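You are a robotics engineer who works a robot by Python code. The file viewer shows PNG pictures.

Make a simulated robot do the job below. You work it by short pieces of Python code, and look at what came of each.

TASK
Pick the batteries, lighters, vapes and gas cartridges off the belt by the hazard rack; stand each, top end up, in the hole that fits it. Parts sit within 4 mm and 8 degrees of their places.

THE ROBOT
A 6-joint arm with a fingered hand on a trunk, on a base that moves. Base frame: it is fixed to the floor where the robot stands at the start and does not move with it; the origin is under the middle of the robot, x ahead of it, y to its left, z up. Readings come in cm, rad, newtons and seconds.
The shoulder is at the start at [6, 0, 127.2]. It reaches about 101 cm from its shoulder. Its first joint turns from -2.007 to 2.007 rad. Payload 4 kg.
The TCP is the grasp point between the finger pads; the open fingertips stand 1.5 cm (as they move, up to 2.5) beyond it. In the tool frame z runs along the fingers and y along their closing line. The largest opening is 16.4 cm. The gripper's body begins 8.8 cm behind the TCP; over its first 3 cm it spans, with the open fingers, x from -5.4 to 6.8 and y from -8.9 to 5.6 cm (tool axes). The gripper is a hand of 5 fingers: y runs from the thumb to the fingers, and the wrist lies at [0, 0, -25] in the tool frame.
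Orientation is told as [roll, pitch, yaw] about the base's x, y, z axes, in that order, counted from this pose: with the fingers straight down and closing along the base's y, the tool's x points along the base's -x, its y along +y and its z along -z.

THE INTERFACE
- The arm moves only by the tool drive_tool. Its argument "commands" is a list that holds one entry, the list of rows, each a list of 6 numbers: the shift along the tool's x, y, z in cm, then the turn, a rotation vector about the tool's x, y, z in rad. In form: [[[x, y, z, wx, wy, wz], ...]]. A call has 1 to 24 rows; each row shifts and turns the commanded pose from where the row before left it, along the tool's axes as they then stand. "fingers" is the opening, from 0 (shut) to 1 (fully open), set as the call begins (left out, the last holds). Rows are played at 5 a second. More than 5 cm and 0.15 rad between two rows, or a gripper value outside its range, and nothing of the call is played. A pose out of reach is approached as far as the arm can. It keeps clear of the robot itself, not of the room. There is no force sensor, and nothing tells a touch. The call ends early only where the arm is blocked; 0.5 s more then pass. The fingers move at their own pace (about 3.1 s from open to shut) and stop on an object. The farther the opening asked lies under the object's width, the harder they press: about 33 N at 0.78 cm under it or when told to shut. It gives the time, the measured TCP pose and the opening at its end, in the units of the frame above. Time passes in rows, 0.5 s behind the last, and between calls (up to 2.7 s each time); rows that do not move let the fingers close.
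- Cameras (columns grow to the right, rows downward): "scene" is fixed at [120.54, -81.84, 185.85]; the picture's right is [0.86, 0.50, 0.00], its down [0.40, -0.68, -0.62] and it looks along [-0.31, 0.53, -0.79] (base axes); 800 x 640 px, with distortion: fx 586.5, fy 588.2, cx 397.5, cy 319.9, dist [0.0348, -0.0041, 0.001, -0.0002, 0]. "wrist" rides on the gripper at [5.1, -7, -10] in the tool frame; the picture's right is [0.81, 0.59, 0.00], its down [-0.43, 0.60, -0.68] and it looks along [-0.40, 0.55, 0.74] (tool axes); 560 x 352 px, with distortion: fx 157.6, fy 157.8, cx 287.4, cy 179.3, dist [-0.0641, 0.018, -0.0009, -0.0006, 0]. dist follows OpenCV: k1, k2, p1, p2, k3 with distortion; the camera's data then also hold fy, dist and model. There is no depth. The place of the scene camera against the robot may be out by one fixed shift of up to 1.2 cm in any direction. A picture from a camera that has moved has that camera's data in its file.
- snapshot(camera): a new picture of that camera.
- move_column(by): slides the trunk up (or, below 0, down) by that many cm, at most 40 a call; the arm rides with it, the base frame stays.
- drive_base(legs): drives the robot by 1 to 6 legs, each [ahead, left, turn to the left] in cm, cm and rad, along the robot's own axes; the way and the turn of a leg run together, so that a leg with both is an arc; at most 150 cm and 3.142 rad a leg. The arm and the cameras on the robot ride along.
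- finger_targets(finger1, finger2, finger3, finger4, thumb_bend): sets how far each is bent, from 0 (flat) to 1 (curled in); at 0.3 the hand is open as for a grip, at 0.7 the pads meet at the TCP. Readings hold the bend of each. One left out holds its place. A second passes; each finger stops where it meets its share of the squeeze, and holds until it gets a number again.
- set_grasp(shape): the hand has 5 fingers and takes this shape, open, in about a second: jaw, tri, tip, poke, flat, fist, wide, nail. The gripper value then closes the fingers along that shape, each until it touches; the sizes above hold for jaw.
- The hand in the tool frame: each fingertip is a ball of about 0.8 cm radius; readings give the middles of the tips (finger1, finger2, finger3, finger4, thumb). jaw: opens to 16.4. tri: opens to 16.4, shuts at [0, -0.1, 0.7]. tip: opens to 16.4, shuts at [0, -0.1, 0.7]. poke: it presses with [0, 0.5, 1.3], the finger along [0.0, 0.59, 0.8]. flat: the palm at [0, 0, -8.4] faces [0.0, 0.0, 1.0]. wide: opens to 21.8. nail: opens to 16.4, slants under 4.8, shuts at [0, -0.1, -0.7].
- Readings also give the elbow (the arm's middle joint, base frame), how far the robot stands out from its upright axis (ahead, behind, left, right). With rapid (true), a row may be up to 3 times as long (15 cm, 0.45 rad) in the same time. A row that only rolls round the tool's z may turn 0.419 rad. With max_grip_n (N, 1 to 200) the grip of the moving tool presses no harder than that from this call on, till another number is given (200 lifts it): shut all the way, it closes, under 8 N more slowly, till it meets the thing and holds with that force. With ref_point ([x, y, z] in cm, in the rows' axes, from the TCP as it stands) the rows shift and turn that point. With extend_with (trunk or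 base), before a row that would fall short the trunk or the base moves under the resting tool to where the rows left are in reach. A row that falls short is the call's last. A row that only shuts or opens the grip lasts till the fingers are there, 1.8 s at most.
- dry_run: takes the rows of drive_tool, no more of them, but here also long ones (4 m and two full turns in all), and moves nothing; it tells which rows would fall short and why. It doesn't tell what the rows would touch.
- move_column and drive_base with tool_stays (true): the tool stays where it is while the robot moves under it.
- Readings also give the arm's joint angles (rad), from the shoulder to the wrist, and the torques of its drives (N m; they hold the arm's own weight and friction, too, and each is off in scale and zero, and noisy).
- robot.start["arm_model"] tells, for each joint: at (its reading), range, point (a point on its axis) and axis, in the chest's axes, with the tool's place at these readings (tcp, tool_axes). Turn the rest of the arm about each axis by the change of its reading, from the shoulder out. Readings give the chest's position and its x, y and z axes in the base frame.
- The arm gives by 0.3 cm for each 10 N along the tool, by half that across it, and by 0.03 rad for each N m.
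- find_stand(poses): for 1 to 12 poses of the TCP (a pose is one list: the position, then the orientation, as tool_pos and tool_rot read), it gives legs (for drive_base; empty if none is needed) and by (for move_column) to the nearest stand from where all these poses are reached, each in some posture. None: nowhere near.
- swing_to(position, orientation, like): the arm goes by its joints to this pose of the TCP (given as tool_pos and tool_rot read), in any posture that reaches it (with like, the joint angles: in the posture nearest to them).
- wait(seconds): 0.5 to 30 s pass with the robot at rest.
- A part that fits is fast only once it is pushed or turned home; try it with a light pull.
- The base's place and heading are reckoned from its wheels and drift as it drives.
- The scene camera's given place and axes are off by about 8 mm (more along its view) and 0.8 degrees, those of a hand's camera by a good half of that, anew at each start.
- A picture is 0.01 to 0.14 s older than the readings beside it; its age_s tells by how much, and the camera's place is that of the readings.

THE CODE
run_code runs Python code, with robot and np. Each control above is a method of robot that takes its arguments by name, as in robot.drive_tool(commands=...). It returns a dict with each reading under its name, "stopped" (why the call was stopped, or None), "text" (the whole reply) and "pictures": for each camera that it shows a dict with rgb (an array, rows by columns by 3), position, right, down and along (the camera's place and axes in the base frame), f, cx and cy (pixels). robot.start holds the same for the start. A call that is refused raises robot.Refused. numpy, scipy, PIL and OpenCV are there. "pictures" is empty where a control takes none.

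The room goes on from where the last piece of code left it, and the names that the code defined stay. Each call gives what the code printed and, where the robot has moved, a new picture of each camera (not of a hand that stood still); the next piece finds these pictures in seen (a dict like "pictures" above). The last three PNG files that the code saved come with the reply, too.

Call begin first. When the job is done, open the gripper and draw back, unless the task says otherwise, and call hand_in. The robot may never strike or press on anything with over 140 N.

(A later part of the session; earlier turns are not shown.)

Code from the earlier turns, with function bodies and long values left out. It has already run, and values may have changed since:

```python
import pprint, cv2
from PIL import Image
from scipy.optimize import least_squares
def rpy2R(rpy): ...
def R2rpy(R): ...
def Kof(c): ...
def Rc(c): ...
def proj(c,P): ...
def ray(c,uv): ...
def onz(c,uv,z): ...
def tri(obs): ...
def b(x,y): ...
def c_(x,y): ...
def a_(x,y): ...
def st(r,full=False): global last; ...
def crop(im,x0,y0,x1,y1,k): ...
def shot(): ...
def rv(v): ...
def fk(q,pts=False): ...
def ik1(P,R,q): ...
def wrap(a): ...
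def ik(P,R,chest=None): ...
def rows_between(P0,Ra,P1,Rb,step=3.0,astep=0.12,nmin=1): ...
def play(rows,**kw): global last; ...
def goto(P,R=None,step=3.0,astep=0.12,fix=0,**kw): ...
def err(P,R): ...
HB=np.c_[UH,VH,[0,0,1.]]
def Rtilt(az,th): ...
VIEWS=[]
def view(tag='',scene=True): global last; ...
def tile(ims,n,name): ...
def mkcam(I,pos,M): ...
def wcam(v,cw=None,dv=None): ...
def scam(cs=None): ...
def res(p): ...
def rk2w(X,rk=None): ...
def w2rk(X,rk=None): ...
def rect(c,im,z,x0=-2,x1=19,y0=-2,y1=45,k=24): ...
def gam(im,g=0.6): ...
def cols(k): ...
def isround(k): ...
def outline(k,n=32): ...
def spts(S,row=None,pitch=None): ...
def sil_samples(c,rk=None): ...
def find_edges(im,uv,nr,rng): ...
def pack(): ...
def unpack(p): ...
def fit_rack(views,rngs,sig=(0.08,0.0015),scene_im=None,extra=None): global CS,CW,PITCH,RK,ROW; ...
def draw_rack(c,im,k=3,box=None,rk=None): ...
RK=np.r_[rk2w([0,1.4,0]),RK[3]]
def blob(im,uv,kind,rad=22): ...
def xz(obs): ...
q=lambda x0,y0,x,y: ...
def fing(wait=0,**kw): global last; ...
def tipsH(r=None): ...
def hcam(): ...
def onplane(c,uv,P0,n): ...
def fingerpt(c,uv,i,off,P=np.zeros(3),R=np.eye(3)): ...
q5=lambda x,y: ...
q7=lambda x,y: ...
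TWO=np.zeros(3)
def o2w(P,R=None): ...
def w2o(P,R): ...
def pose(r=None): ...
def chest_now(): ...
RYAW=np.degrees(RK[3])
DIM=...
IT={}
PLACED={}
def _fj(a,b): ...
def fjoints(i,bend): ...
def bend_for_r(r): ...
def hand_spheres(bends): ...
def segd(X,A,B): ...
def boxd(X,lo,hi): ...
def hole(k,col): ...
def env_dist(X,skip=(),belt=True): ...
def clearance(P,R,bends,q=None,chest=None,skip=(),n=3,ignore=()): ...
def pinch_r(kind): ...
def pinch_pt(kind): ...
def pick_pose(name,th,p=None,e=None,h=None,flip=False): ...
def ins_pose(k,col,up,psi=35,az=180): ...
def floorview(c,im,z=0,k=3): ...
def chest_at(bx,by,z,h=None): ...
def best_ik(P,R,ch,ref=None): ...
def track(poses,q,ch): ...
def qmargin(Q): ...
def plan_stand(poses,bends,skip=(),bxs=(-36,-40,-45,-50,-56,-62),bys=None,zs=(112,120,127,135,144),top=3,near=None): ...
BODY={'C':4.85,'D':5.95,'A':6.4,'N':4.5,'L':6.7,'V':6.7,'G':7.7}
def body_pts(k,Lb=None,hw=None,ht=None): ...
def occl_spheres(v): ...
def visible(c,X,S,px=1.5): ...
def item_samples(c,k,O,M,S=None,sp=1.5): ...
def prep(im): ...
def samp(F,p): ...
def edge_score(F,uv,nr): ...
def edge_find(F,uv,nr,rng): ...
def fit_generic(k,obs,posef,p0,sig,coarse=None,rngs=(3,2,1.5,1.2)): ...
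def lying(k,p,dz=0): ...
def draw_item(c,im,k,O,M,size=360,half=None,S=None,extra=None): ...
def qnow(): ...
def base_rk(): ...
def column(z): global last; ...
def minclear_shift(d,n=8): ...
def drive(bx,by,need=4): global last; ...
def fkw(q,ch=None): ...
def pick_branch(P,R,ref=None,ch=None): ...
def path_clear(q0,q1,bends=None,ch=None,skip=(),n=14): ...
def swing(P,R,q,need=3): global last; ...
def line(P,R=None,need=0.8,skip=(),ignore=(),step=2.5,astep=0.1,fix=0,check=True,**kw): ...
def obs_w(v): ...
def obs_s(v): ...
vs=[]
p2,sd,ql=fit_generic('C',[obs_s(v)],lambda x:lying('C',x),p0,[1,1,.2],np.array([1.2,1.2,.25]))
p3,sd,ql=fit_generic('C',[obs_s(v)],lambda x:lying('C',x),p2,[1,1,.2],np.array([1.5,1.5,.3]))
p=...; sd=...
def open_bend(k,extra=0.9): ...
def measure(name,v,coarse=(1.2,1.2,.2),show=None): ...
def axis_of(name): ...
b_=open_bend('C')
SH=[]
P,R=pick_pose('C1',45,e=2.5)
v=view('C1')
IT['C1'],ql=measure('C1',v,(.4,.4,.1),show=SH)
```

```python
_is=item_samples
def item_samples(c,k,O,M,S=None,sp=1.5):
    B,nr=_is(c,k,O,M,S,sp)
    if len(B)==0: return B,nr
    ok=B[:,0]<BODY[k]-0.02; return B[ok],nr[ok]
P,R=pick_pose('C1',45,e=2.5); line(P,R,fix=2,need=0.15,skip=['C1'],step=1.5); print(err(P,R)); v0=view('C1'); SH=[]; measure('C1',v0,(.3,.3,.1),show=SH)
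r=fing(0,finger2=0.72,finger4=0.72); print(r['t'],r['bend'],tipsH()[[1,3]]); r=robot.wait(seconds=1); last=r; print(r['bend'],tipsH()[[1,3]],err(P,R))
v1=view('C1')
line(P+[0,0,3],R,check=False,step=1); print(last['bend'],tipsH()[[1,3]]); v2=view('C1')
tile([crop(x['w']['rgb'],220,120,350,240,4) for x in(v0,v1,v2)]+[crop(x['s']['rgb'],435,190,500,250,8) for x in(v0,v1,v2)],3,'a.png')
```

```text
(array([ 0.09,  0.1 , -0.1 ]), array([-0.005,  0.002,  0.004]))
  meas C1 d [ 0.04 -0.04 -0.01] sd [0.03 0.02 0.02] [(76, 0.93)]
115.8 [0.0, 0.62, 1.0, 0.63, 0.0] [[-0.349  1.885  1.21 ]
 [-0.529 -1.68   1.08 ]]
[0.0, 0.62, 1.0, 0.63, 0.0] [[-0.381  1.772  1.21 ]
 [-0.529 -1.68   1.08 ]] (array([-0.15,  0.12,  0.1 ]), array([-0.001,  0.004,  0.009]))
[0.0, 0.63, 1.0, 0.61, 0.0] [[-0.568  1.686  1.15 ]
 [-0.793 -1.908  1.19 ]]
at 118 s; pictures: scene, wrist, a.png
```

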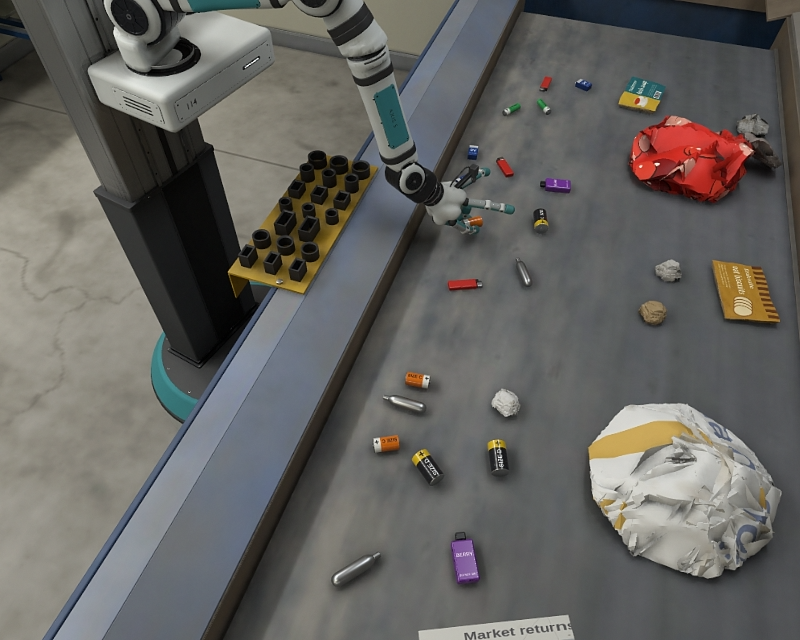

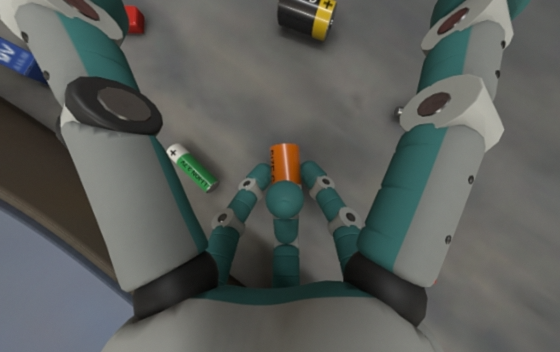

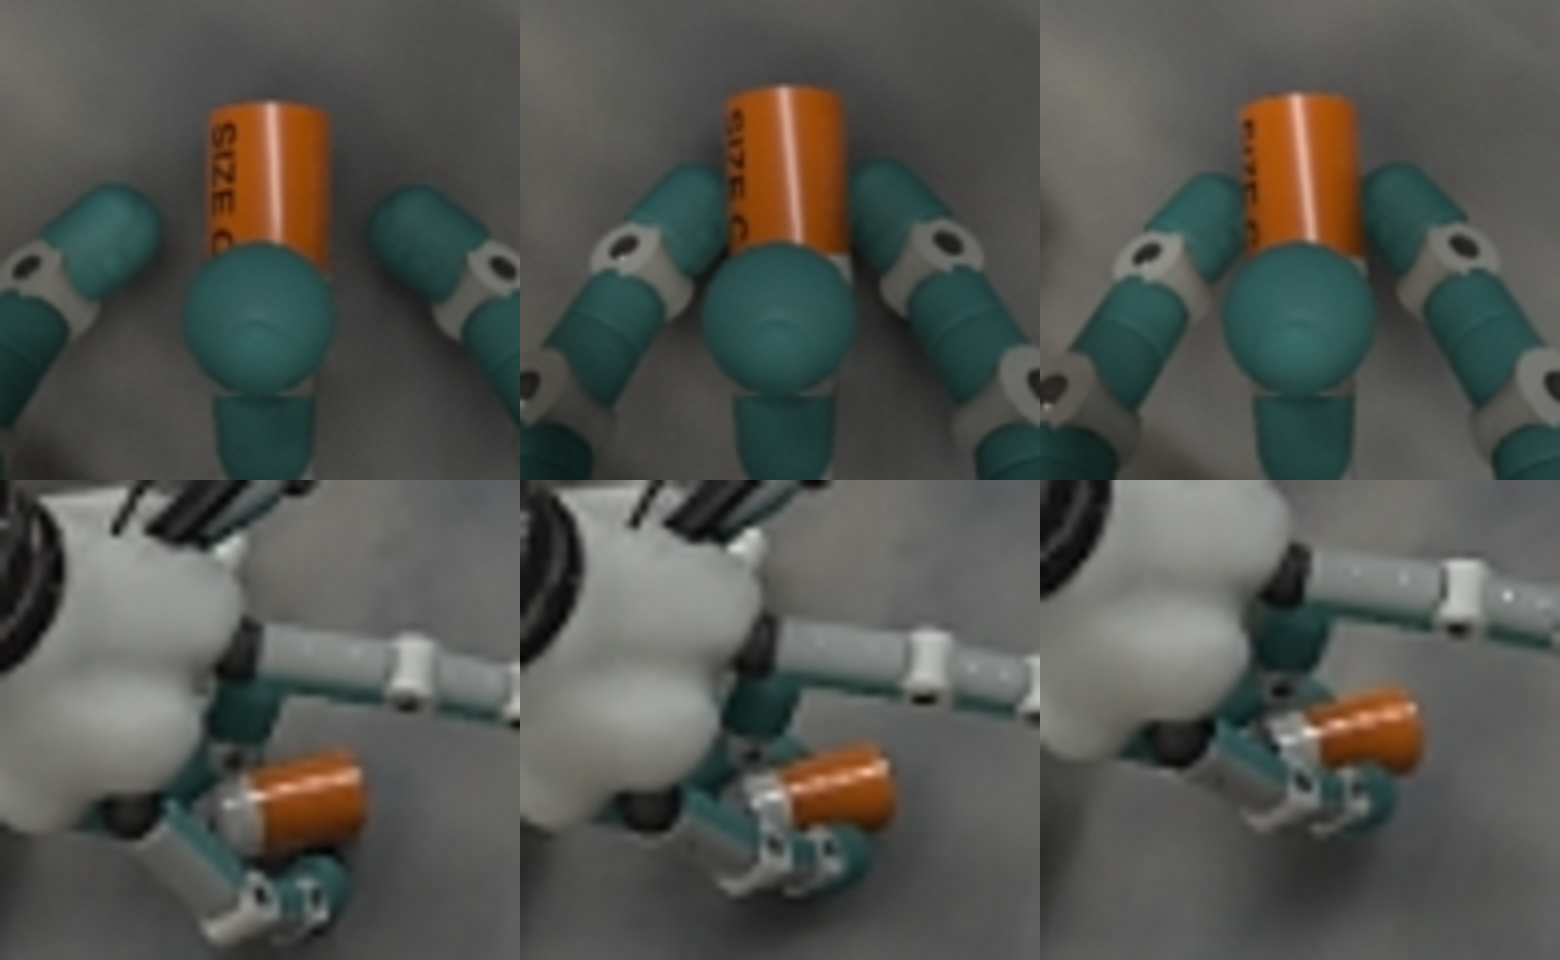

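```python
def spot(x,y,d): return np.r_[rk2w([x,y,0])[:2],np.radians(d)+RK[3]]
tgt=spot(43,7,180); del IT['C1']
line(pose()[0]+[0,0,5])
P,R=pick_pose('C1',45,p=tgt,e=2.5); print(pick_branch(P,R,qnow()),pick_branch(*pick_pose('C1',58,p=tgt),qnow()))
line(P+[0,0,8],R); line(P+[0,0,1.5],R,need=0.3); line(P+[0,0,0.05],R,need=0.1,fix=1,step=1); print(err(P,R),tipsH()[[1,3]]); v0=view('C1')
b_=open_bend('C'); fing(0.5,finger2=b_,finger4=b_); print(last['bend'],tipsH()[[1,3]]); v1=view('C1')
IT['C1']=tgt; line(P+[0,0,3]+axis_of('C1')*1.5,R,skip=['C1'],need=0.1); last=robot.wait(seconds=1); v2=view('C1'); SH=[]; IT['C1'],ql=measure('C1',v2,show=SH)
tile([crop(x['w']['rgb'],220,120,350,240,3) for x in(v0,v1,v2)],3,'a.png')
```

```text
[ 0.073  1.421  0.     1.226 -0.611 -0.328  2.909] [ 0.098  1.467  0.     1.32  -0.397 -0.676  2.673]
(array([0.08, 0.02, 0.13]), array([-0.   , -0.003, -0.002])) [[-0.425  1.78   1.18 ]
 [-0.416 -1.849  1.31 ]]
[0.0, 0.57, 1.0, 0.58, 0.0] [[-1.064  3.282  0.82 ]
 [-1.057 -2.866  0.72 ]]
  meas C1 d [ 0.28 -0.34 -0.09] sd [0.03 0.02 0.02] [(78, 0.94)]
at 129 s; pictures: scene, wrist, a.png
```

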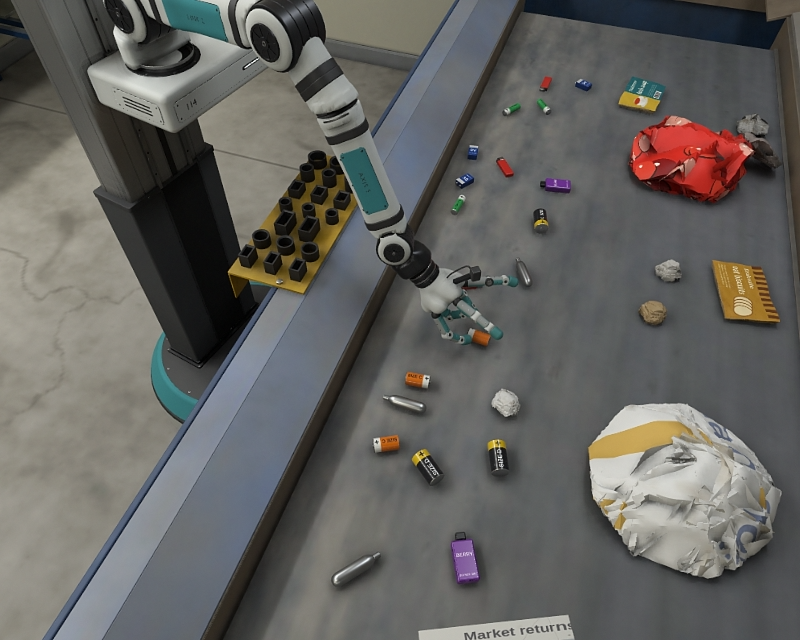

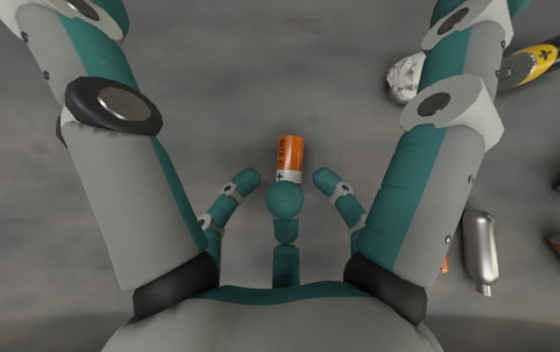

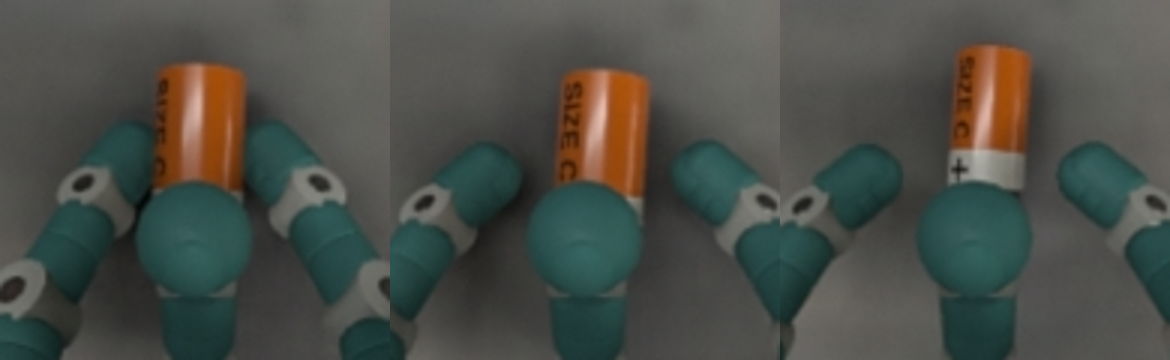

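```python
line(pose()[0]+[0,0,8],skip=['C1'])
last=robot.drive_tool(commands=[[[0.]*6]],max_grip_n=14); print(last['shape'],last['bend'])
def approach(name,th,e=None,h=None,flip=False,first=True,extra=0.9,show=None,need=0.1):
    k=name[0]; sg=-1 if flip else 1; kw=dict(e=e,h=h,flip=flip); b_=open_bend(k,extra)
    if abs(last['bend'][1]-b_)>0.012 or abs(last['bend'][3]-b_)>0.012: fing(0,finger2=b_,finger4=b_)
    if first:
        P,R=pick_pose(name,th,**kw); line(P+sg*axis_of(name)*2+[0,0,7],R); v=view(name); IT[name],ql=measure(name,v,show=show)
        if ql[1]<0.6: raise RuntimeError('poor fit')
    P,R=pick_pose(name,th,**kw); line(P+sg*axis_of(name)*0.5+[0,0,DIM[k][2]+1.6],R,need=0.3,skip=[name],fix=1); v=view(name); p,ql=measure(name,v,(.5,.5,.1),show=show)
    if ql[1]<0.6 or np.linalg.norm(p[:2]-IT[name][:2])>0.7: raise RuntimeError('poor fit 2')
    IT[name]=p; P,R=pick_pose(name,th,**kw)
    line(P,R,fix=2,need=need,skip=[name],step=1.2); v=view(name); p,ql=measure(name,v,(.25,.25,.06),show=show)
    d=(pose()[0]-pick_pose(name,th,p=p,**kw)[0])@rv([0,0,p[2]]); print('  off (along,across,z)',d.round(2),'yaw %.3f'%(p[2]-IT[name][2]),'q',qnow().round(2))
    IT[name]=p; return d,ql
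SH=[]; approach('C1',57,e=1.3,show=SH); tile(SH,3,'a.png')
```

```text
fingers [0.0, 0.58, 1.0, 0.58, 0.0]
  meas C1 d [-0.01  0.11  0.02] sd [0.06 0.03 0.02] [(59, 0.95)]
  meas C1 d [-0.08 -0.02  0.  ] sd [0.04 0.02 0.02] [(72, 0.99)]
  meas C1 d [ 0.04 -0.15  0.01] sd [0.03 0.02 0.01] [(90, 0.88)]
  off (along,across,z) [ 0.08  0.06 -0.1 ] yaw 0.013 q [ 0.07  1.46  0.    1.32 -0.28 -0.64  2.62]
at 136 s; pictures: scene, wrist, a.png
```

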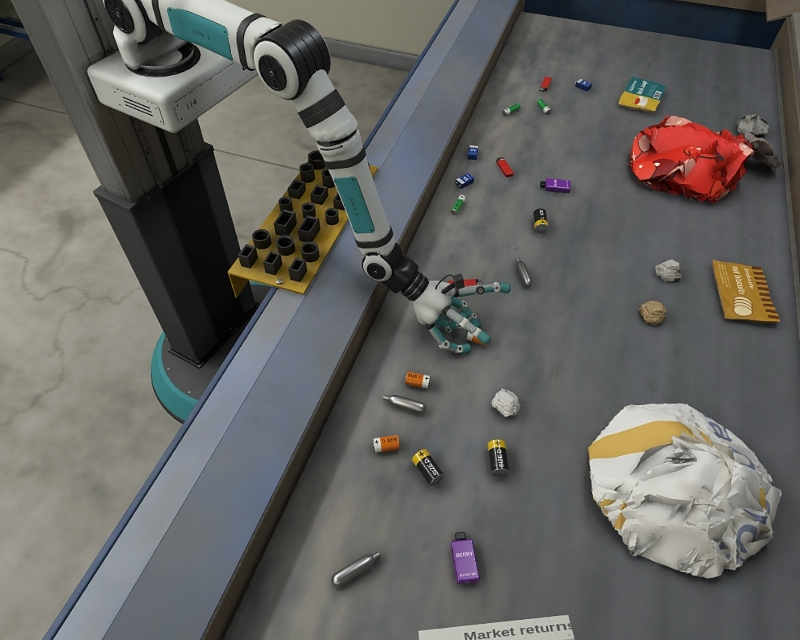

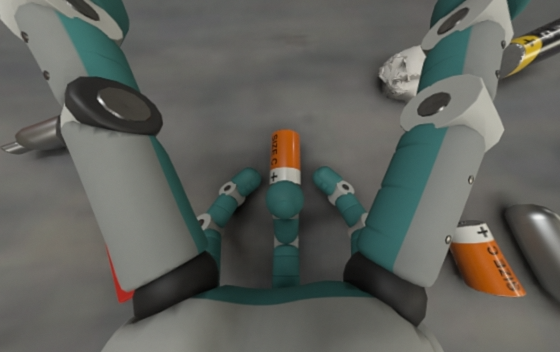

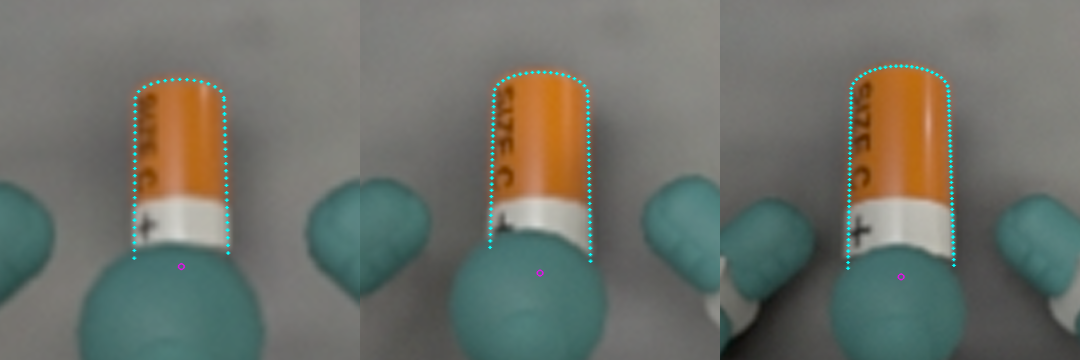

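```python
v0=VIEWS[-1]; P,R=pose()
r=fing(0,finger2=0.72,finger4=0.72); print(r['t'],r['bend'],tipsH()[[1,3]].ravel()); last=robot.wait(seconds=0.7); print(last['bend'],tipsH()[[1,3]].ravel(),err(P,R))
v1=view('C1')
line(P+[0,0,3],R,check=False,step=1); last=robot.wait(seconds=1); print(last['bend'],tipsH()[[1,3]].ravel()); v2=view('C1')
tile([crop(x['w']['rgb'],220,110,350,230,4) for x in(v0,v1,v2)]+[crop(x['s']['rgb'],440,300,505,360,8) for x in(v0,v1,v2)],3,'a.png')
```

```text
137.3 [0.0, 0.63, 1.0, 0.62, 0.0] [-0.616  1.807  0.85  -0.736 -2.271  0.76 ]
[0.0, 0.64, 1.0, 0.62, 0.0] [-0.582  1.733  1.14  -0.67  -2.096  1.07 ] (array([-0.03,  0.12,  0.03]), array([-0.   , -0.002, -0.   ]))
[0.0, 0.64, 1.0, 0.61, 0.0] [-0.582  1.733  1.14  -0.61  -2.116  1.13 ]
at 140 s; pictures: scene, wrist, a.png
```

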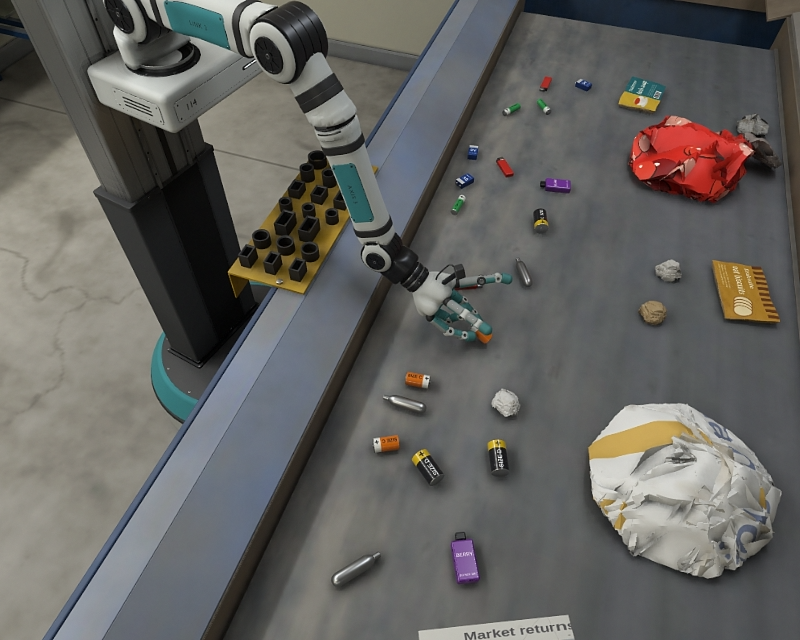

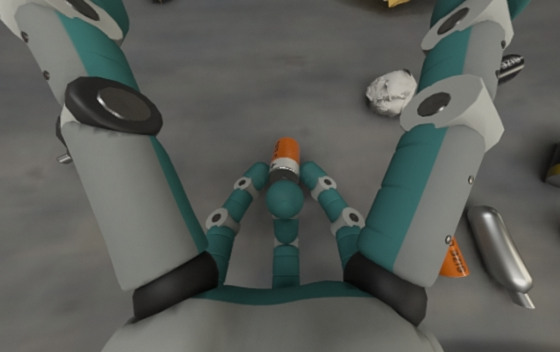

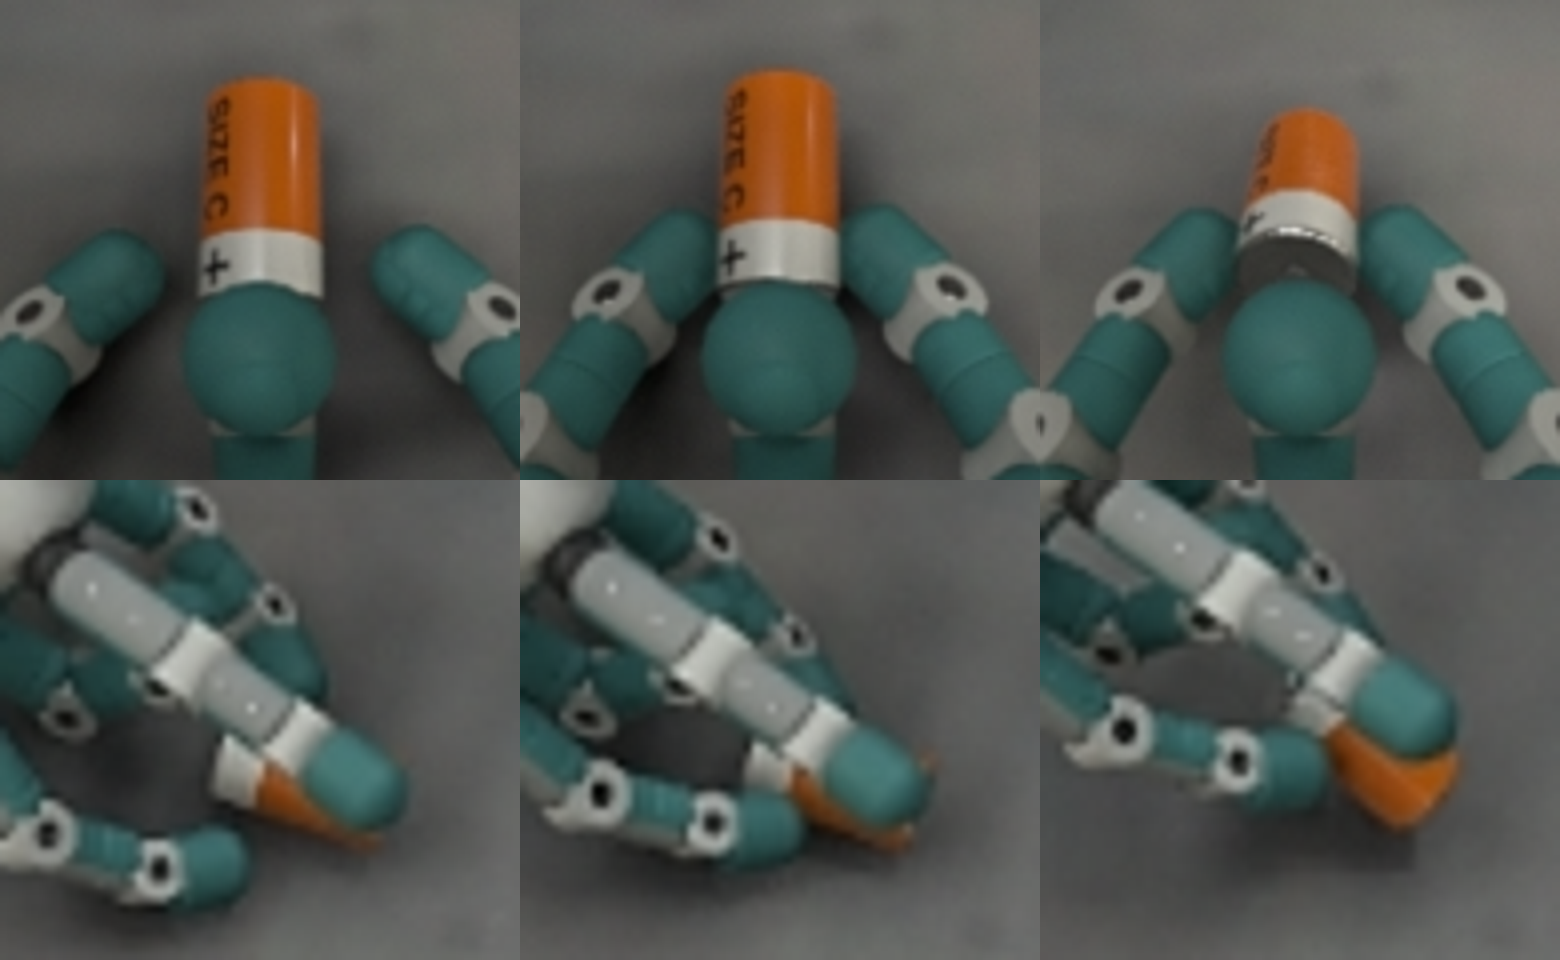

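```python
def held_pose(k,x,P,R):
    "x: pinch u,v,z; distance pinch->bottom; alpha (bottom leans toward +u from tool z), beta (toward +v), roll"
    G=np.array(x[:3]); al,be,ro=x[4:7]
    Mh=rv([0,al,0])@rv([-be,0,0])@np.array([[0,0,1.],[0,1,0],[-1,0,0]])@rv([ro,0,0])
    O=G-Mh[:,0]*x[3]; W=R@HB
    return P+W@O,W@Mh
def held_prior(k,alpha,e=None):
    t=tipsH()[[1,3]].mean(0); return np.r_[t[0]-0.05,t[1],t[2]-0.25,DIM[k][0]-(e or DIM[k][3]),np.radians(alpha),0,0]
def fit_held(k,v,x0,use_scene=True,coarse=(.2,.2,.2,.5,.5,.15,0),show=None,soff=0.5):
    obs=[obs_w(v)]; sig=[.15,.2,.15,.4,.4,.12,.06]; co=None if coarse is None else np.array(coarse,float)
    if use_scene: obs.append(obs_s(v))
    x,sd,ql=fit_generic(k,obs,lambda x:held_pose(k,x,v['P'],v['R']),x0,sig,co)
    O,M=held_pose(k,x,v['P'],v['R'])
    print('  held',x[:4].round(2),'ang',np.degrees(x[4:]).round(1),'sd',sd.round(2),ql,'axis',(M[:,0]@rv([0,0,RK[3]])).round(3))
    if show is not None:
        for o in obs: show.append(draw_item(*o[:2],k,O,M,S=o[2]))
    return x
SH=[]; x=fit_held('C',v2,held_prior('C',0,1.2),False,show=SH)
line(pose()[0]+[0,0,1.5],check=False,step=1)
for i in range(3):
    last=robot.wait(seconds=3); v=view('C1'); x=fit_held('C',v,held_prior('C',np.degrees(x[4]),1.2),False,show=SH)
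tile(SH,4,'a.png')
```

```text
held [-0.62 -0.13  0.91  4.01] ang [ 2.9  1.7 -0.1] sd [0.14 0.09 0.14 0.28 0.06 0.03 0.06] [(47, 0.98)] axis [-0.86   0.09   0.503]
  held [-0.64 -0.15  0.92  4.03] ang [ 0.1  1.8 -0.2] sd [0.15 0.1  0.15 0.29 0.06 0.03 0.06] [(44, 0.98)] axis [-0.834  0.089  0.545]
  held [-0.64 -0.17  0.92  4.02] ang [ 0.1  2.  -0.2] sd [0.14 0.1  0.15 0.3  0.06 0.03 0.06] [(45, 0.96)] axis [-0.833  0.094  0.545]
  held [-0.64 -0.17  0.91  3.97] ang [ 0.5  2.1 -0.1] sd [0.14 0.1  0.15 0.3  0.06 0.03 0.06] [(44, 0.93)] axis [-0.837  0.096  0.539]
at 150 s; pictures: scene, wrist, a.png
```

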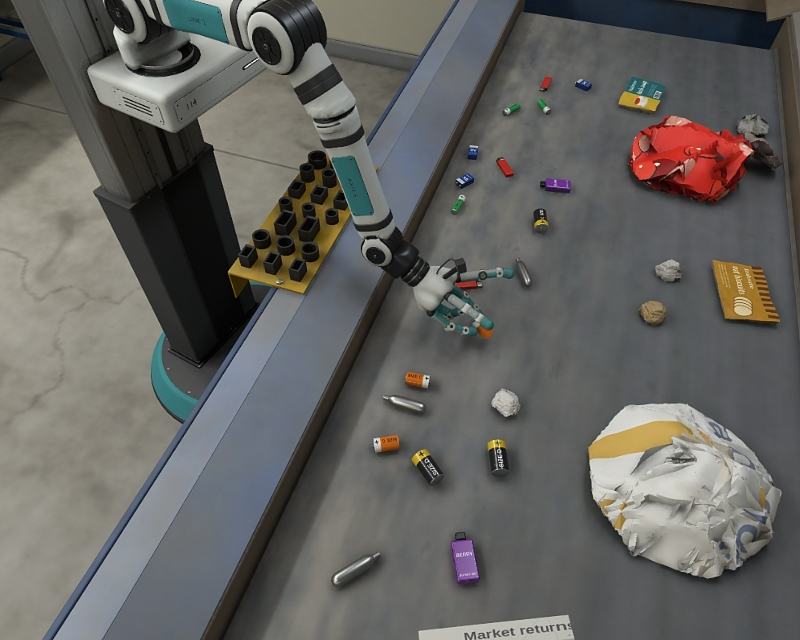

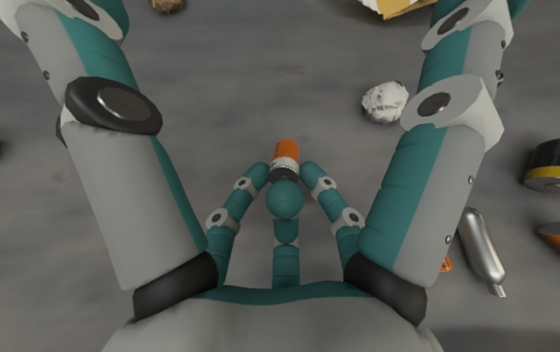

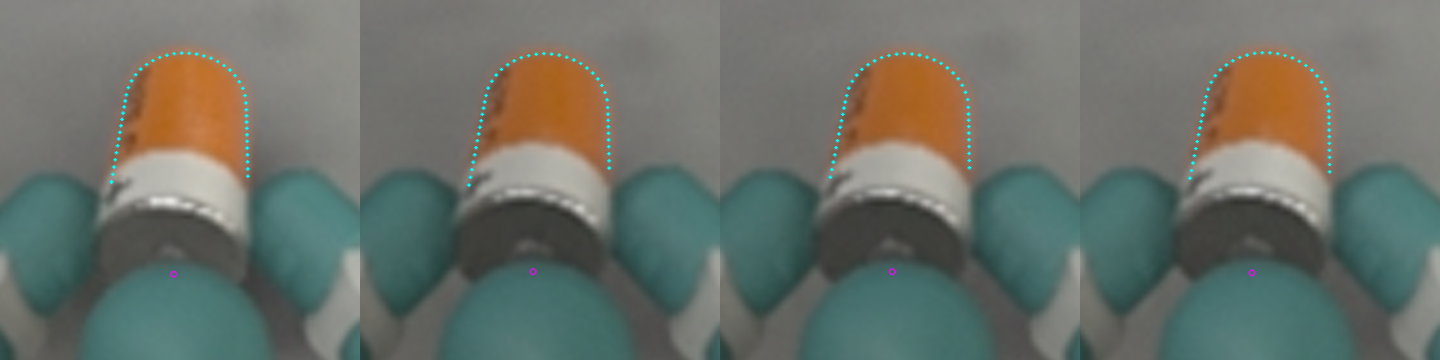

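```python
def profile(name,v,p=None,plot=False):
    k=name[0]; O,M=lying(k,IT[name] if p is None else p); xs=np.arange(-1,DIM[k][0]+1,0.02); F=prep(v['w']['rgb']); c=wcam(v)
    col=np.mean([samp(F,proj(c,O+np.outer(xs,M[:,0])+M[:,2]*DIM[k][2]*0.95+M[:,1]*y)) for y in(-.35,0,.35)],0)
    g=np.linalg.norm(col[10:]-col[:-10],axis=1); xm=xs[5:-5]; i=[j for j in range(1,len(g)-1) if g[j]==g[max(0,j-12):j+13].max() and g[j]>20]
    return [(round(xm[j],2),int(g[j])) for j in i]
vv=[v for v in VIEWS if v['tag']=='C1']
print(profile('C1',v0))
for z in (135,144):
  ch=chest_at(-36.5,23.3,z)
  for psi in (0,35):
    for k,col in [('L',-1),('L',1),('A',-1),('A',1),('D',-1),('D',1)]:
        P,R=ins_pose(k,col,1,psi,0); sol=ik(P,R,ch); print(z,psi,k,col,[(round(float(m),2),x.round(2).tolist()) for m,x in sol][:1])
```

```text
[(np.float64(0.02), 80), (np.float64(3.4), 103), (np.float64(4.5), 102)]
135 0 L -1 [(0.15, [0.52, 0.4, 0.0, 2.41, -0.0, 0.33, 1.8])]
135 0 L 1 [(0.43, [0.35, 0.54, 0.0, 2.14, -0.0, 0.47, 1.97])]
135 0 A -1 [(-0.07, [-0.01, 0.32, 0.0, 2.64, -0.0, 0.19, 2.33])]
135 0 A 1 [(0.25, [-0.06, 0.46, 0.0, 2.32, 0.0, 0.36, 2.39])]
135 0 D -1 [(0.01, [-0.65, 0.37, 0.0, 2.56, 0.0, 0.22, 2.97])]
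135 0 D 1 [(0.16, [-0.52, 0.51, 0.0, 2.25, 0.0, 0.38, 2.84])]
135 35 L -1 [(0.41, [0.31, 0.71, 0.0, 2.01, -0.33, 1.0, 2.28])]
135 35 L 1 [(0.21, [0.21, 0.88, 0.0, 1.65, -0.25, 1.2, 2.27])]
135 35 A -1 [(0.39, [-0.08, 0.65, 0.0, 2.18, -0.08, 0.92, 2.47])]
135 35 A 1 [(0.28, [-0.1, 0.81, 0.0, 1.81, -0.06, 1.13, 2.46])]
135 35 D -1 [(0.37, [-0.5, 0.69, 0.0, 2.12, 0.22, 0.94, 2.64])]
135 35 D 1 [(0.27, [-0.43, 0.85, 0.0, 1.75, 0.15, 1.15, 2.65])]
144 0 L -1 [(0.23, [0.52, 0.69, 0.0, 2.34, -0.01, 0.11, 1.81])]
144 0 L 1 [(0.5, [0.35, 0.78, 0.0, 2.07, -0.0, 0.3, 1.97])]
144 0 A -1 [(0.03, [-0.01, 0.68, 0.0, 2.54, 0.0, -0.07, 2.33])]
144 0 A 1 [(0.33, [-0.06, 0.74, 0.0, 2.24, -0.0, 0.17, 2.39])]
144 0 D -1 [(-0.03, [-0.65, 0.7, 0.0, 2.46, -0.06, -0.02, 3.03])]
144 0 D 1 [(0.16, [-0.52, 0.77, 0.0, 2.17, 0.0, 0.2, 2.84])]
144 35 L -1 [(0.54, [0.31, 0.94, 0.0, 1.91, -0.37, 0.87, 2.33])]
144 35 L 1 [(0.31, [0.21, 1.08, 0.0, 1.55, -0.26, 1.1, 2.29])]
144 35 A -1 [(0.49, [-0.08, 0.91, 0.0, 2.07, -0.1, 0.77, 2.49])]
144 35 A 1 [(0.4, [-0.1, 1.03, 0.0, 1.71, -0.06, 1.02, 2.47])]
144 35 D -1 [(0.41, [-0.5, 0.94, 0.0, 2.01, 0.24, 0.8, 2.59])]
144 35 D 1 [(0.37, [-0.43, 1.06, 0.0, 1.65, 0.16, 1.04, 2.63])]
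at 150 s; pictures: none, as the robot has not moved
```

```python
RINGS={'C':[3.4,4.85],'D':[],'A':[],'N':[],'L':[],'V':[],'G':[]}
def ring_samples(c,k,O,M,S):
    hw,ht=DIM[k][1:3]; out=[];nr=[]
    if isround(k):
        a=np.arange(48)*np.pi/24; n=np.c_[0*a,np.cos(a),np.sin(a)]; o=n*hw
    else:
        t=np.linspace(-.8,.8,14); t2=np.linspace(-.7,.7,7); o=np.r_[np.c_[0*t,t*hw,ht+0*t],np.c_[0*t,t*hw,-ht+0*t],np.c_[0*t2,hw+0*t2,t2*ht],np.c_[0*t2,-hw+0*t2,t2*ht]]
        n=np.repeat([[0,0,1.],[0,0,-1],[0,1,0],[0,-1,0]],[14,14,7,7],0)
    for x in RINGS[k]:
        B=o+[x,0,0]; X=O+B@M.T; d=c['position']-X; d/=np.linalg.norm(d,axis=1)[:,None]; ok=((n@M.T*d).sum(1)>0.3)&visible(c,X,S)
        if c['f']>300: ok&=np.arange(len(ok))%2==0
        if not ok.any(): continue
        tg=proj(c,X[ok]+0.05*np.cross([1,0,0],n[ok])@M.T)-proj(c,X[ok]); tg/=np.linalg.norm(tg,axis=1)[:,None]; out.append(B[ok]);nr.append(np.c_[tg[:,1],-tg[:,0]])
    return (np.concatenate(out),np.concatenate(nr)) if out else (np.zeros((0,3)),np.zeros((0,2)))
def item_samples(c,k,O,M,S=None,sp=1.5):
    B,nr=_is(c,k,O,M,S,sp); ok=B[:,0]<BODY[k]-0.02; B2,n2=ring_samples(c,k,O,M,S)
    return np.r_[B[ok],B2],np.r_[nr[ok],n2]
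def item_spheres(k,O,M,m=0.25): return np.array([np.r_[O+M[:,0]*x,DIM[k][1]+m] for x in np.arange(0.5,DIM[k][0],0.5)])
def placed_spheres(): 
    Mz=np.array([[0,0,1.],[0,1,0],[-1,0,0]]).T; Mz=np.c_[[0,0,1.],[0,1,0],[-1,0,0]]
    return [item_spheres(k,hole(k,c)+[0,0,2],Mz)[:int((DIM[k][0]-2)/0.5)] for k,c in PLACED]
def fit_view_rack(v,held=None,coarse=1.5):
    im=v['w']['rgb']; S=np.concatenate([occl_spheres(v)]+placed_spheres()+([item_spheres(*held)] if held else [])); dv=np.zeros(6); Pv=v['P']
    def smp(dv):
        c=wcam(v,dv=dv); A,nr=sil_samples(c); X=rk2w(spts(A)); S2=S.copy(); uv=proj(c,X)
        n0=len(occl_spheres(v)); S2[:n0,:3]+=dv[:3]
        if held: S2[-len(item_spheres(*held)):,:3]+=dv[:3]
        ok=visible(c,X,S2,2)&(uv[:,0]>5)&(uv[:,0]<554)&(uv[:,1]>5)&(uv[:,1]<346); return X[ok],nr[ok]
    if coarse:
        X,nr=smp(dv); f=im.astype(np.float32); Y=cv2.GaussianBlur(np.repeat(np.clip(f[...,:1]-f[...,2:],0,70),3,2),(0,0),0.8); c=wcam(v); best=(-1e9,)
        for dx in np.arange(-coarse,coarse+.01,.15):
            for dy in np.arange(-coarse,coarse+.01,.15):
                uv=proj(c,X-[dx,dy,0]); sc=(samp(Y,uv+1.5*nr)[:,0]-samp(Y,uv-1.5*nr)[:,0]).mean()
                if sc>best[0]: best=(sc,dx,dy)
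        dv[:2]=best[1:]
    for rng in (3,2,1.5):
        X,nr=smp(dv); e,ok=find_edges(im,proj(wcam(v,dv=dv),X),nr,rng); X,nr,e=X[ok],nr[ok],e[ok]
        def res(d):
            r=((proj(wcam(v,dv=d),X)-e)*nr).sum(1)/0.5; return np.r_[d/[2,2,.12,.002,.002,.02],r/(1+r*r)**0.35]
        f=least_squares(res,dv,x_scale=[1,1,1,.03,.03,.03]); dv=f.x
    return dv,len(X),float(np.median(np.abs(f.fun[6:]))*0.5)
def relocalize(v,held=None,coarse=1.5):
    "corrects the view's pose by the rack; moves the planar part into TWO; returns the remainder"
    global TWO
    dv,n,m=fit_view_rack(v,held,coarse); print('  rack dv',(dv*[1,1,1,100,100,100]).round(2),'n',n,'med %.2f'%m)
    if n<90 or m>0.25: raise RuntimeError('poor rack fit')
    Pn=v['P']+dv[:3]; Rn=rv(dv[3:])@v['R']; TWO=TWO+[0,0,dv[5]]; TWO[:2]+=(Pn-pose(v['r'])[0])[:2]
    v['P'],v['R']=Pn,Rn
def upright_pose(k,col,x,up,az=0):
    "tool pose that stands the held item upright with its bottom 'up' over the plate"
    O,M=held_pose(k,x,np.zeros(3),np.eye(3)); zt=np.array([0,0,1.]); yaw=RK[3]+np.radians(az)
    # item +z (thickness) on the camera side
    ex=zt; ez=np.array([np.cos(yaw),np.sin(yaw),0]); R=np.c_[ex,np.cross(ez,ex),ez]@M.T
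    return hole(k,col)+[0,0,up]-R@O,R
SH=[]; x=fit_held('C',VIEWS[-1],held_prior('C',0,1.2),False,show=SH)
line(pose()[0]+[0,0,24],check=False)
P,R=upright_pose('C',-1,x,12); q_=pick_branch(P,R,np.array([.4,.4,0,2.2,0,.4,2.])); print(q_,path_clear(qnow(),q_)); print([fkw(qnow()+(q_-qnow())*t)[0].round(0) for t in np.linspace(0,1,5)])
tile(SH,1,'a.png')
```

```text
held [-0.59 -0.19  0.93  4.1 ] ang [-1.4  2.4 -0. ] sd [0.12 0.05 0.14 0.21 0.01 0.02 0.06] [(68, 0.97)] axis [-0.819  0.099  0.566]
[0.419 0.036 0.    2.521 0.085 0.591 1.832] (11.38, 'slL1', 'tip4')
[array([ 96.,  -7., 114.]), array([ 87., -14., 113.]), array([ 76., -19., 113.]), array([ 63., -19., 113.]), array([ 51., -16., 114.])]
at 152 s; pictures: scene, wrist, a.png
```

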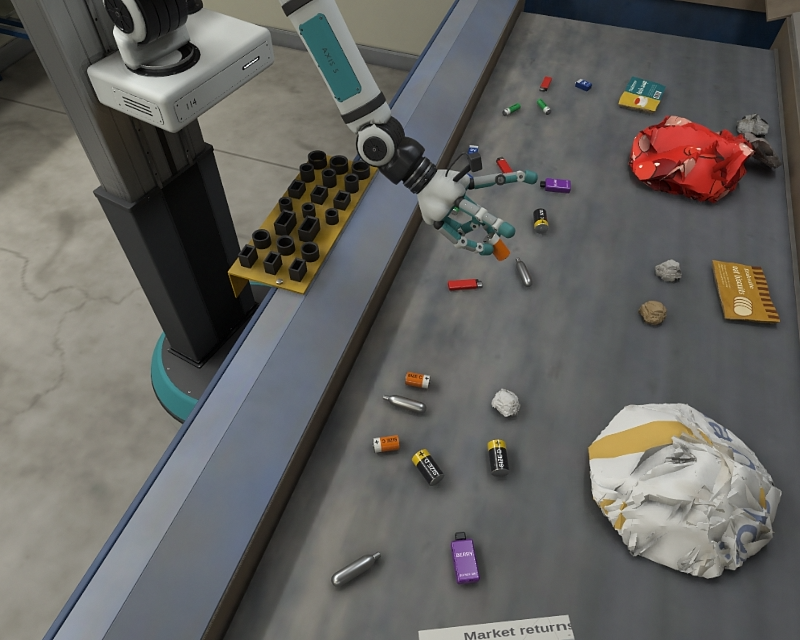

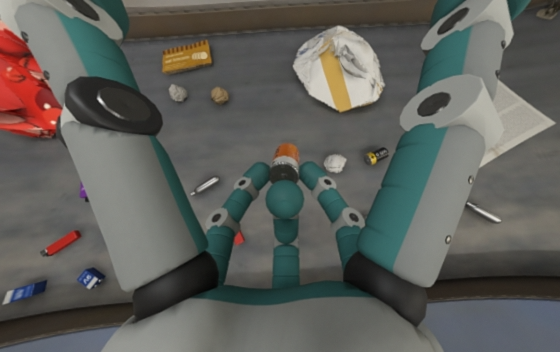

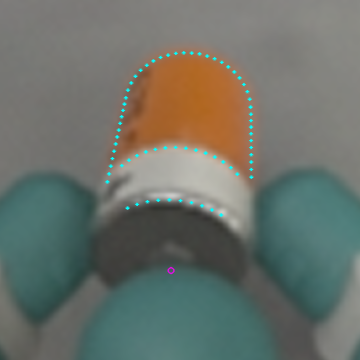

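```python
R=Rtilt(RYAW,0); P=np.r_[rk2w([28,8,0])[:2],109]; q_=pick_branch(P,R,np.array([.2,.8,0,1.5,0,.8,2.])); swing(P,R,q_); print(last['t'],qnow(),tipsH()[[1,3]].ravel())
SH=[]; v=view('C1'); x=fit_held('C',v,held_prior('C',-5,1.1),False,show=SH)
P,R=upright_pose('C',-1,x,6); line(P+[0,0,2],R); line(P,R); print(qnow(),err(P,R))
v=view('C1'); relocalize(v,('C',)+held_pose('C',x,v['P'],v['R'])); print(TWO)
x=fit_held('C',v,x,False,show=SH); x=fit_held('C',v,x,True,show=SH)
tile(SH,4,'a.png'); Image.fromarray(draw_rack(wcam(v),v['w']['rgb'],3,(130,0,430,260))).save('b.png')
```

```text
Traceback (most recent call last):
  File "code37", line 2, in <module>
    R=Rtilt(RYAW,0); P=np.r_[rk2w([28,8,0])[:2],109]; q_=pick_branch(P,R,np.array([.2,.8,0,1.5,0,.8,2.])); swing(P,R,q_); print(last['t'],qnow(),tipsH()[[1,3]].ravel())
                                                                                                           ~~~~~^^^^^^^^
  File "code23", line 37, in swing
    Po,Ro=w2o(P,R); last=robot.swing_to(position=[float(x) for x in Po],orientation=[float(x) for x in R2rpy(Ro)],like=[float(x) for x in q])
                         ~~~~~~~~~~~~~~^^^^^^^^^^^^^^^^^^^^^^^^^^^^^^^^^^^^^^^^^^^^^^^^^^^^^^^^^^^^^^^^^^^^^^^^^^^^^^^^^^^^^^^^^^^^^^^^^^^^^^
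Refused: it found no way there; nothing moved
at 152 s; pictures: scene, wrist
```

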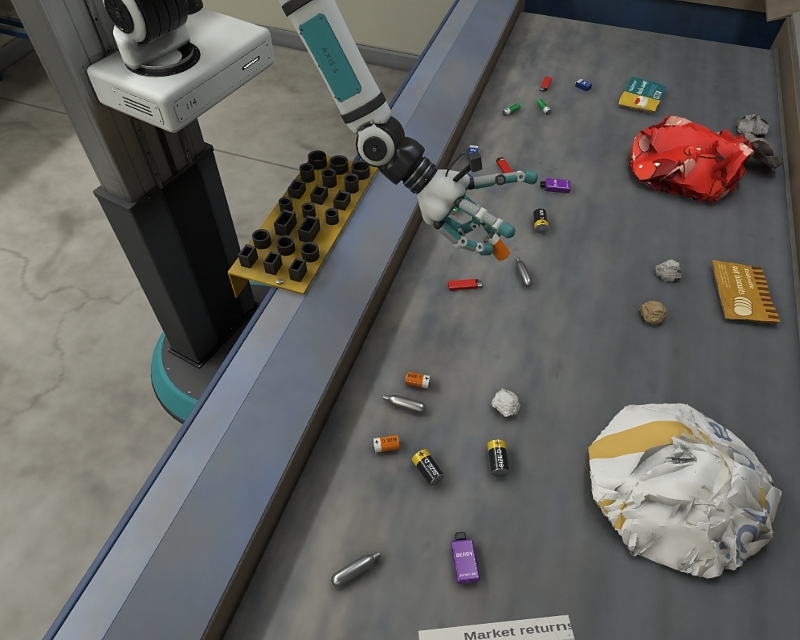

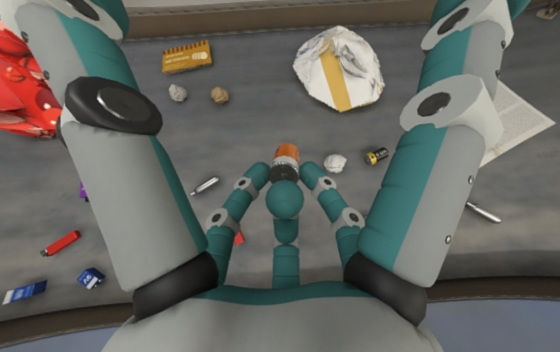

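```python
print(qnow(),q_,R2rpy(R),P)
def jrows(q0,q1,dq=0.08):
    n=int(max(2,np.ceil(np.abs(q1-q0).max()/dq))); ps=[fkw(q0+(q1-q0)*t) for t in np.linspace(0,1,n+1)]; rows=[]
    for (Pa,Ra),(Pb,Rb) in zip(ps[:-1],ps[1:]): rows+=rows_between(Pa,Ra,Pb,Rb,4.5,0.14)
    return rows
rows=jrows(qnow(),q_); print(len(rows)); print(robot.dry_run(commands=[rows[:24]])['text'])
```

```text
[ 0.077  0.757  0.     1.772 -0.433 -0.405  2.801] [ 0.045  0.775  0.     1.511 -0.     0.856  2.277] [0.   0.   2.39] [ 82.49   -7.675 109.   ]
16
every row is in reach
fingertips at the last pose, as now bent (base frame): [[93.3, -12.6, 109.9], [82.5, -9.4, 107.9], [84.7, -7.2, 113.6], [81.6, -5.7, 107.8], [90.7, 1.1, 110.2]]
at 152 s; pictures: scene, wrist
```

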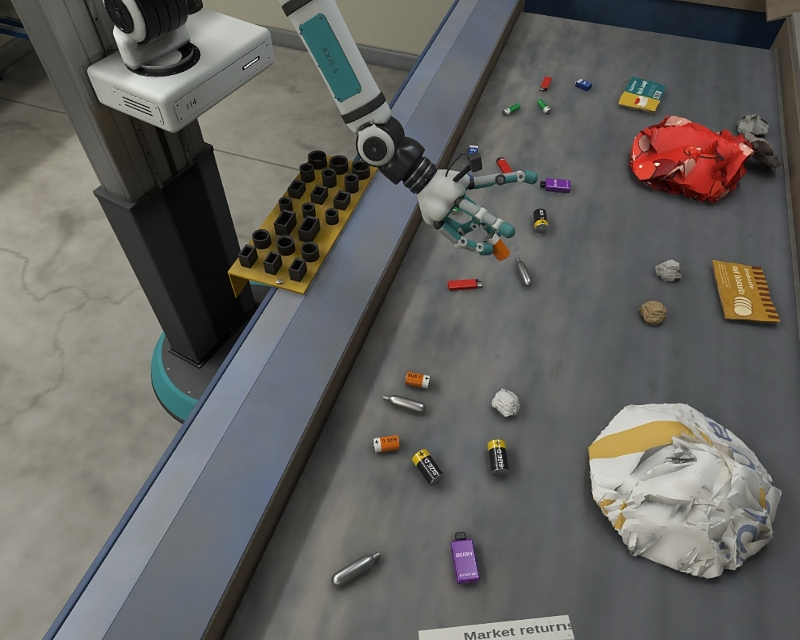

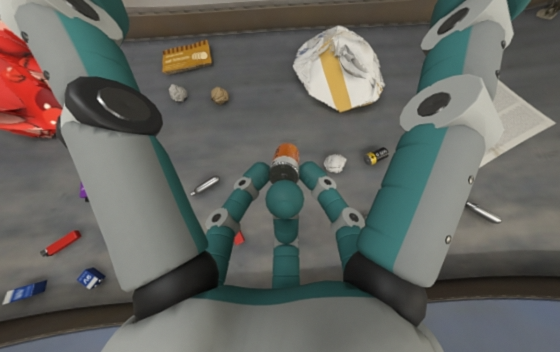

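```python
def jmove(q,need=3,dq=0.07,skip=()):
    c=path_clear(qnow(),q,skip=skip)
    if c[0]<need: raise RuntimeError('jmove not clear %s'%(c,))
    r=play(jrows(qnow(),q,dq)+[[0.]*6])
    if r['stopped']: raise RuntimeError('stopped %s'%r['stopped'])
    if np.abs(qnow()-q).max()>0.3: print('other posture',qnow(),q)
jmove(q_); print(last['t'],qnow(),tipsH()[[1,3]].ravel())
SH=[]; v=view('C1'); x=fit_held('C',v,held_prior('C',-5,1.1),False,show=SH)
P,R=upright_pose('C',-1,x,6); line(P+[0,0,2],R); line(P,R); print(qnow(),err(P,R))
v=view('C1'); relocalize(v,('C',)+held_pose('C',x,v['P'],v['R'])); print(TWO)
x=fit_held('C',v,x,False,show=SH); x=fit_held('C',v,x,True,show=SH)
tile(SH,4,'a.png'); Image.fromarray(draw_rack(wcam(v),v['w']['rgb'],3,(130,0,430,260))).save('b.png')
```

```text
156.4 [ 0.038  0.775  0.     1.506 -0.002  0.867  2.286] [-0.582  1.733  1.14  -0.61  -2.116  1.13 ]
  held [-0.53 -0.2   0.96  4.3 ] ang [-7.1  2.4 -0.1] sd [0.11 0.06 0.14 0.24 0.02 0.02 0.06] [(65, 0.94)] axis [0.13  0.041 0.991]
Traceback (most recent call last):
  File "code39", line 10, in <module>
    P,R=upright_pose('C',-1,x,6); line(P+[0,0,2],R); line(P,R); print(qnow(),err(P,R))
                                  ~~~~^^^^^^^^^^^^^
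  File "code24", line 8, in line
    if m<0.02 or np.abs(np.diff(np.r_[[qnow()],Q],axis=0)).max()>0.5: raise RuntimeError('line: joints %s %s'%(m,Q[-1]))
                                                                      ^^^^^^^^^^^^^^^^^^^^^^^^^^^^^^^^^^^^^^^^^^^^^^^^^^
RuntimeError: line: joints -0.022012054817694082 [0.473 0.115 0.    2.588 0.297 0.382 1.577]
at 156 s; pictures: scene, wrist
```

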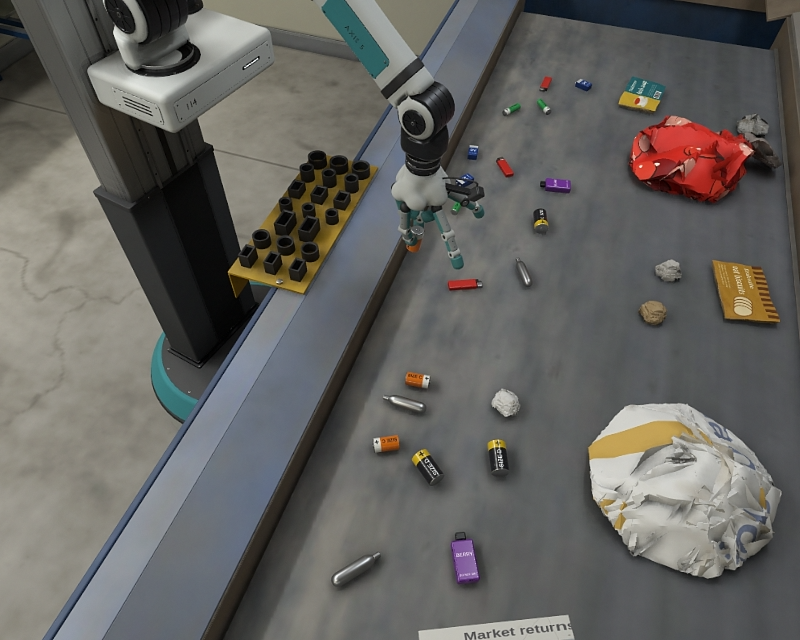

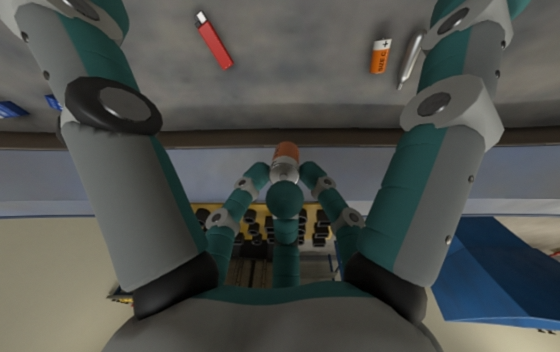

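```python
SH=[]
P,R=upright_pose('C',1,x,6); line(P+[0,0,2],R); line(P,R); print(qnow(),err(P,R))
v=view('C1'); relocalize(v,('C',)+held_pose('C',x,v['P'],v['R'])); print(TWO)
x=fit_held('C',v,x,False,show=SH); x=fit_held('C',v,x,True,show=SH)
tile(SH,3,'a.png'); Image.fromarray(draw_rack(wcam(v),v['w']['rgb'],3,(130,60,430,300))).save('b.png')
```

```text
[0.293 0.356 0.    2.311 0.264 0.396 1.794] (array([-0.15,  0.18, -0.13]), array([ 0.006, -0.002, -0.002]))
  rack dv [-0.01 -0.14  0.01 -0.01 -0.1  -0.3 ] n 215 med 0.09
[ 0.032  0.042 -0.003]
  held [-0.56 -0.27  0.97  4.37] ang [-7.6  3.8 -0.2] sd [0.12 0.06 0.14 0.24 0.01 0.02 0.06] [(63, 0.9)] axis [0.004 0.019 1.   ]
  held [-0.36 -0.27  0.94  4.01] ang [-8.2  4.2 -0.4] sd [0.06 0.05 0.14 0.17 0.01 0.02 0.06] [(66, 0.88), (38, 1.0)] axis [0.015 0.026 1.   ]
at 160 s; pictures: scene, wrist, a.png, b.png
```

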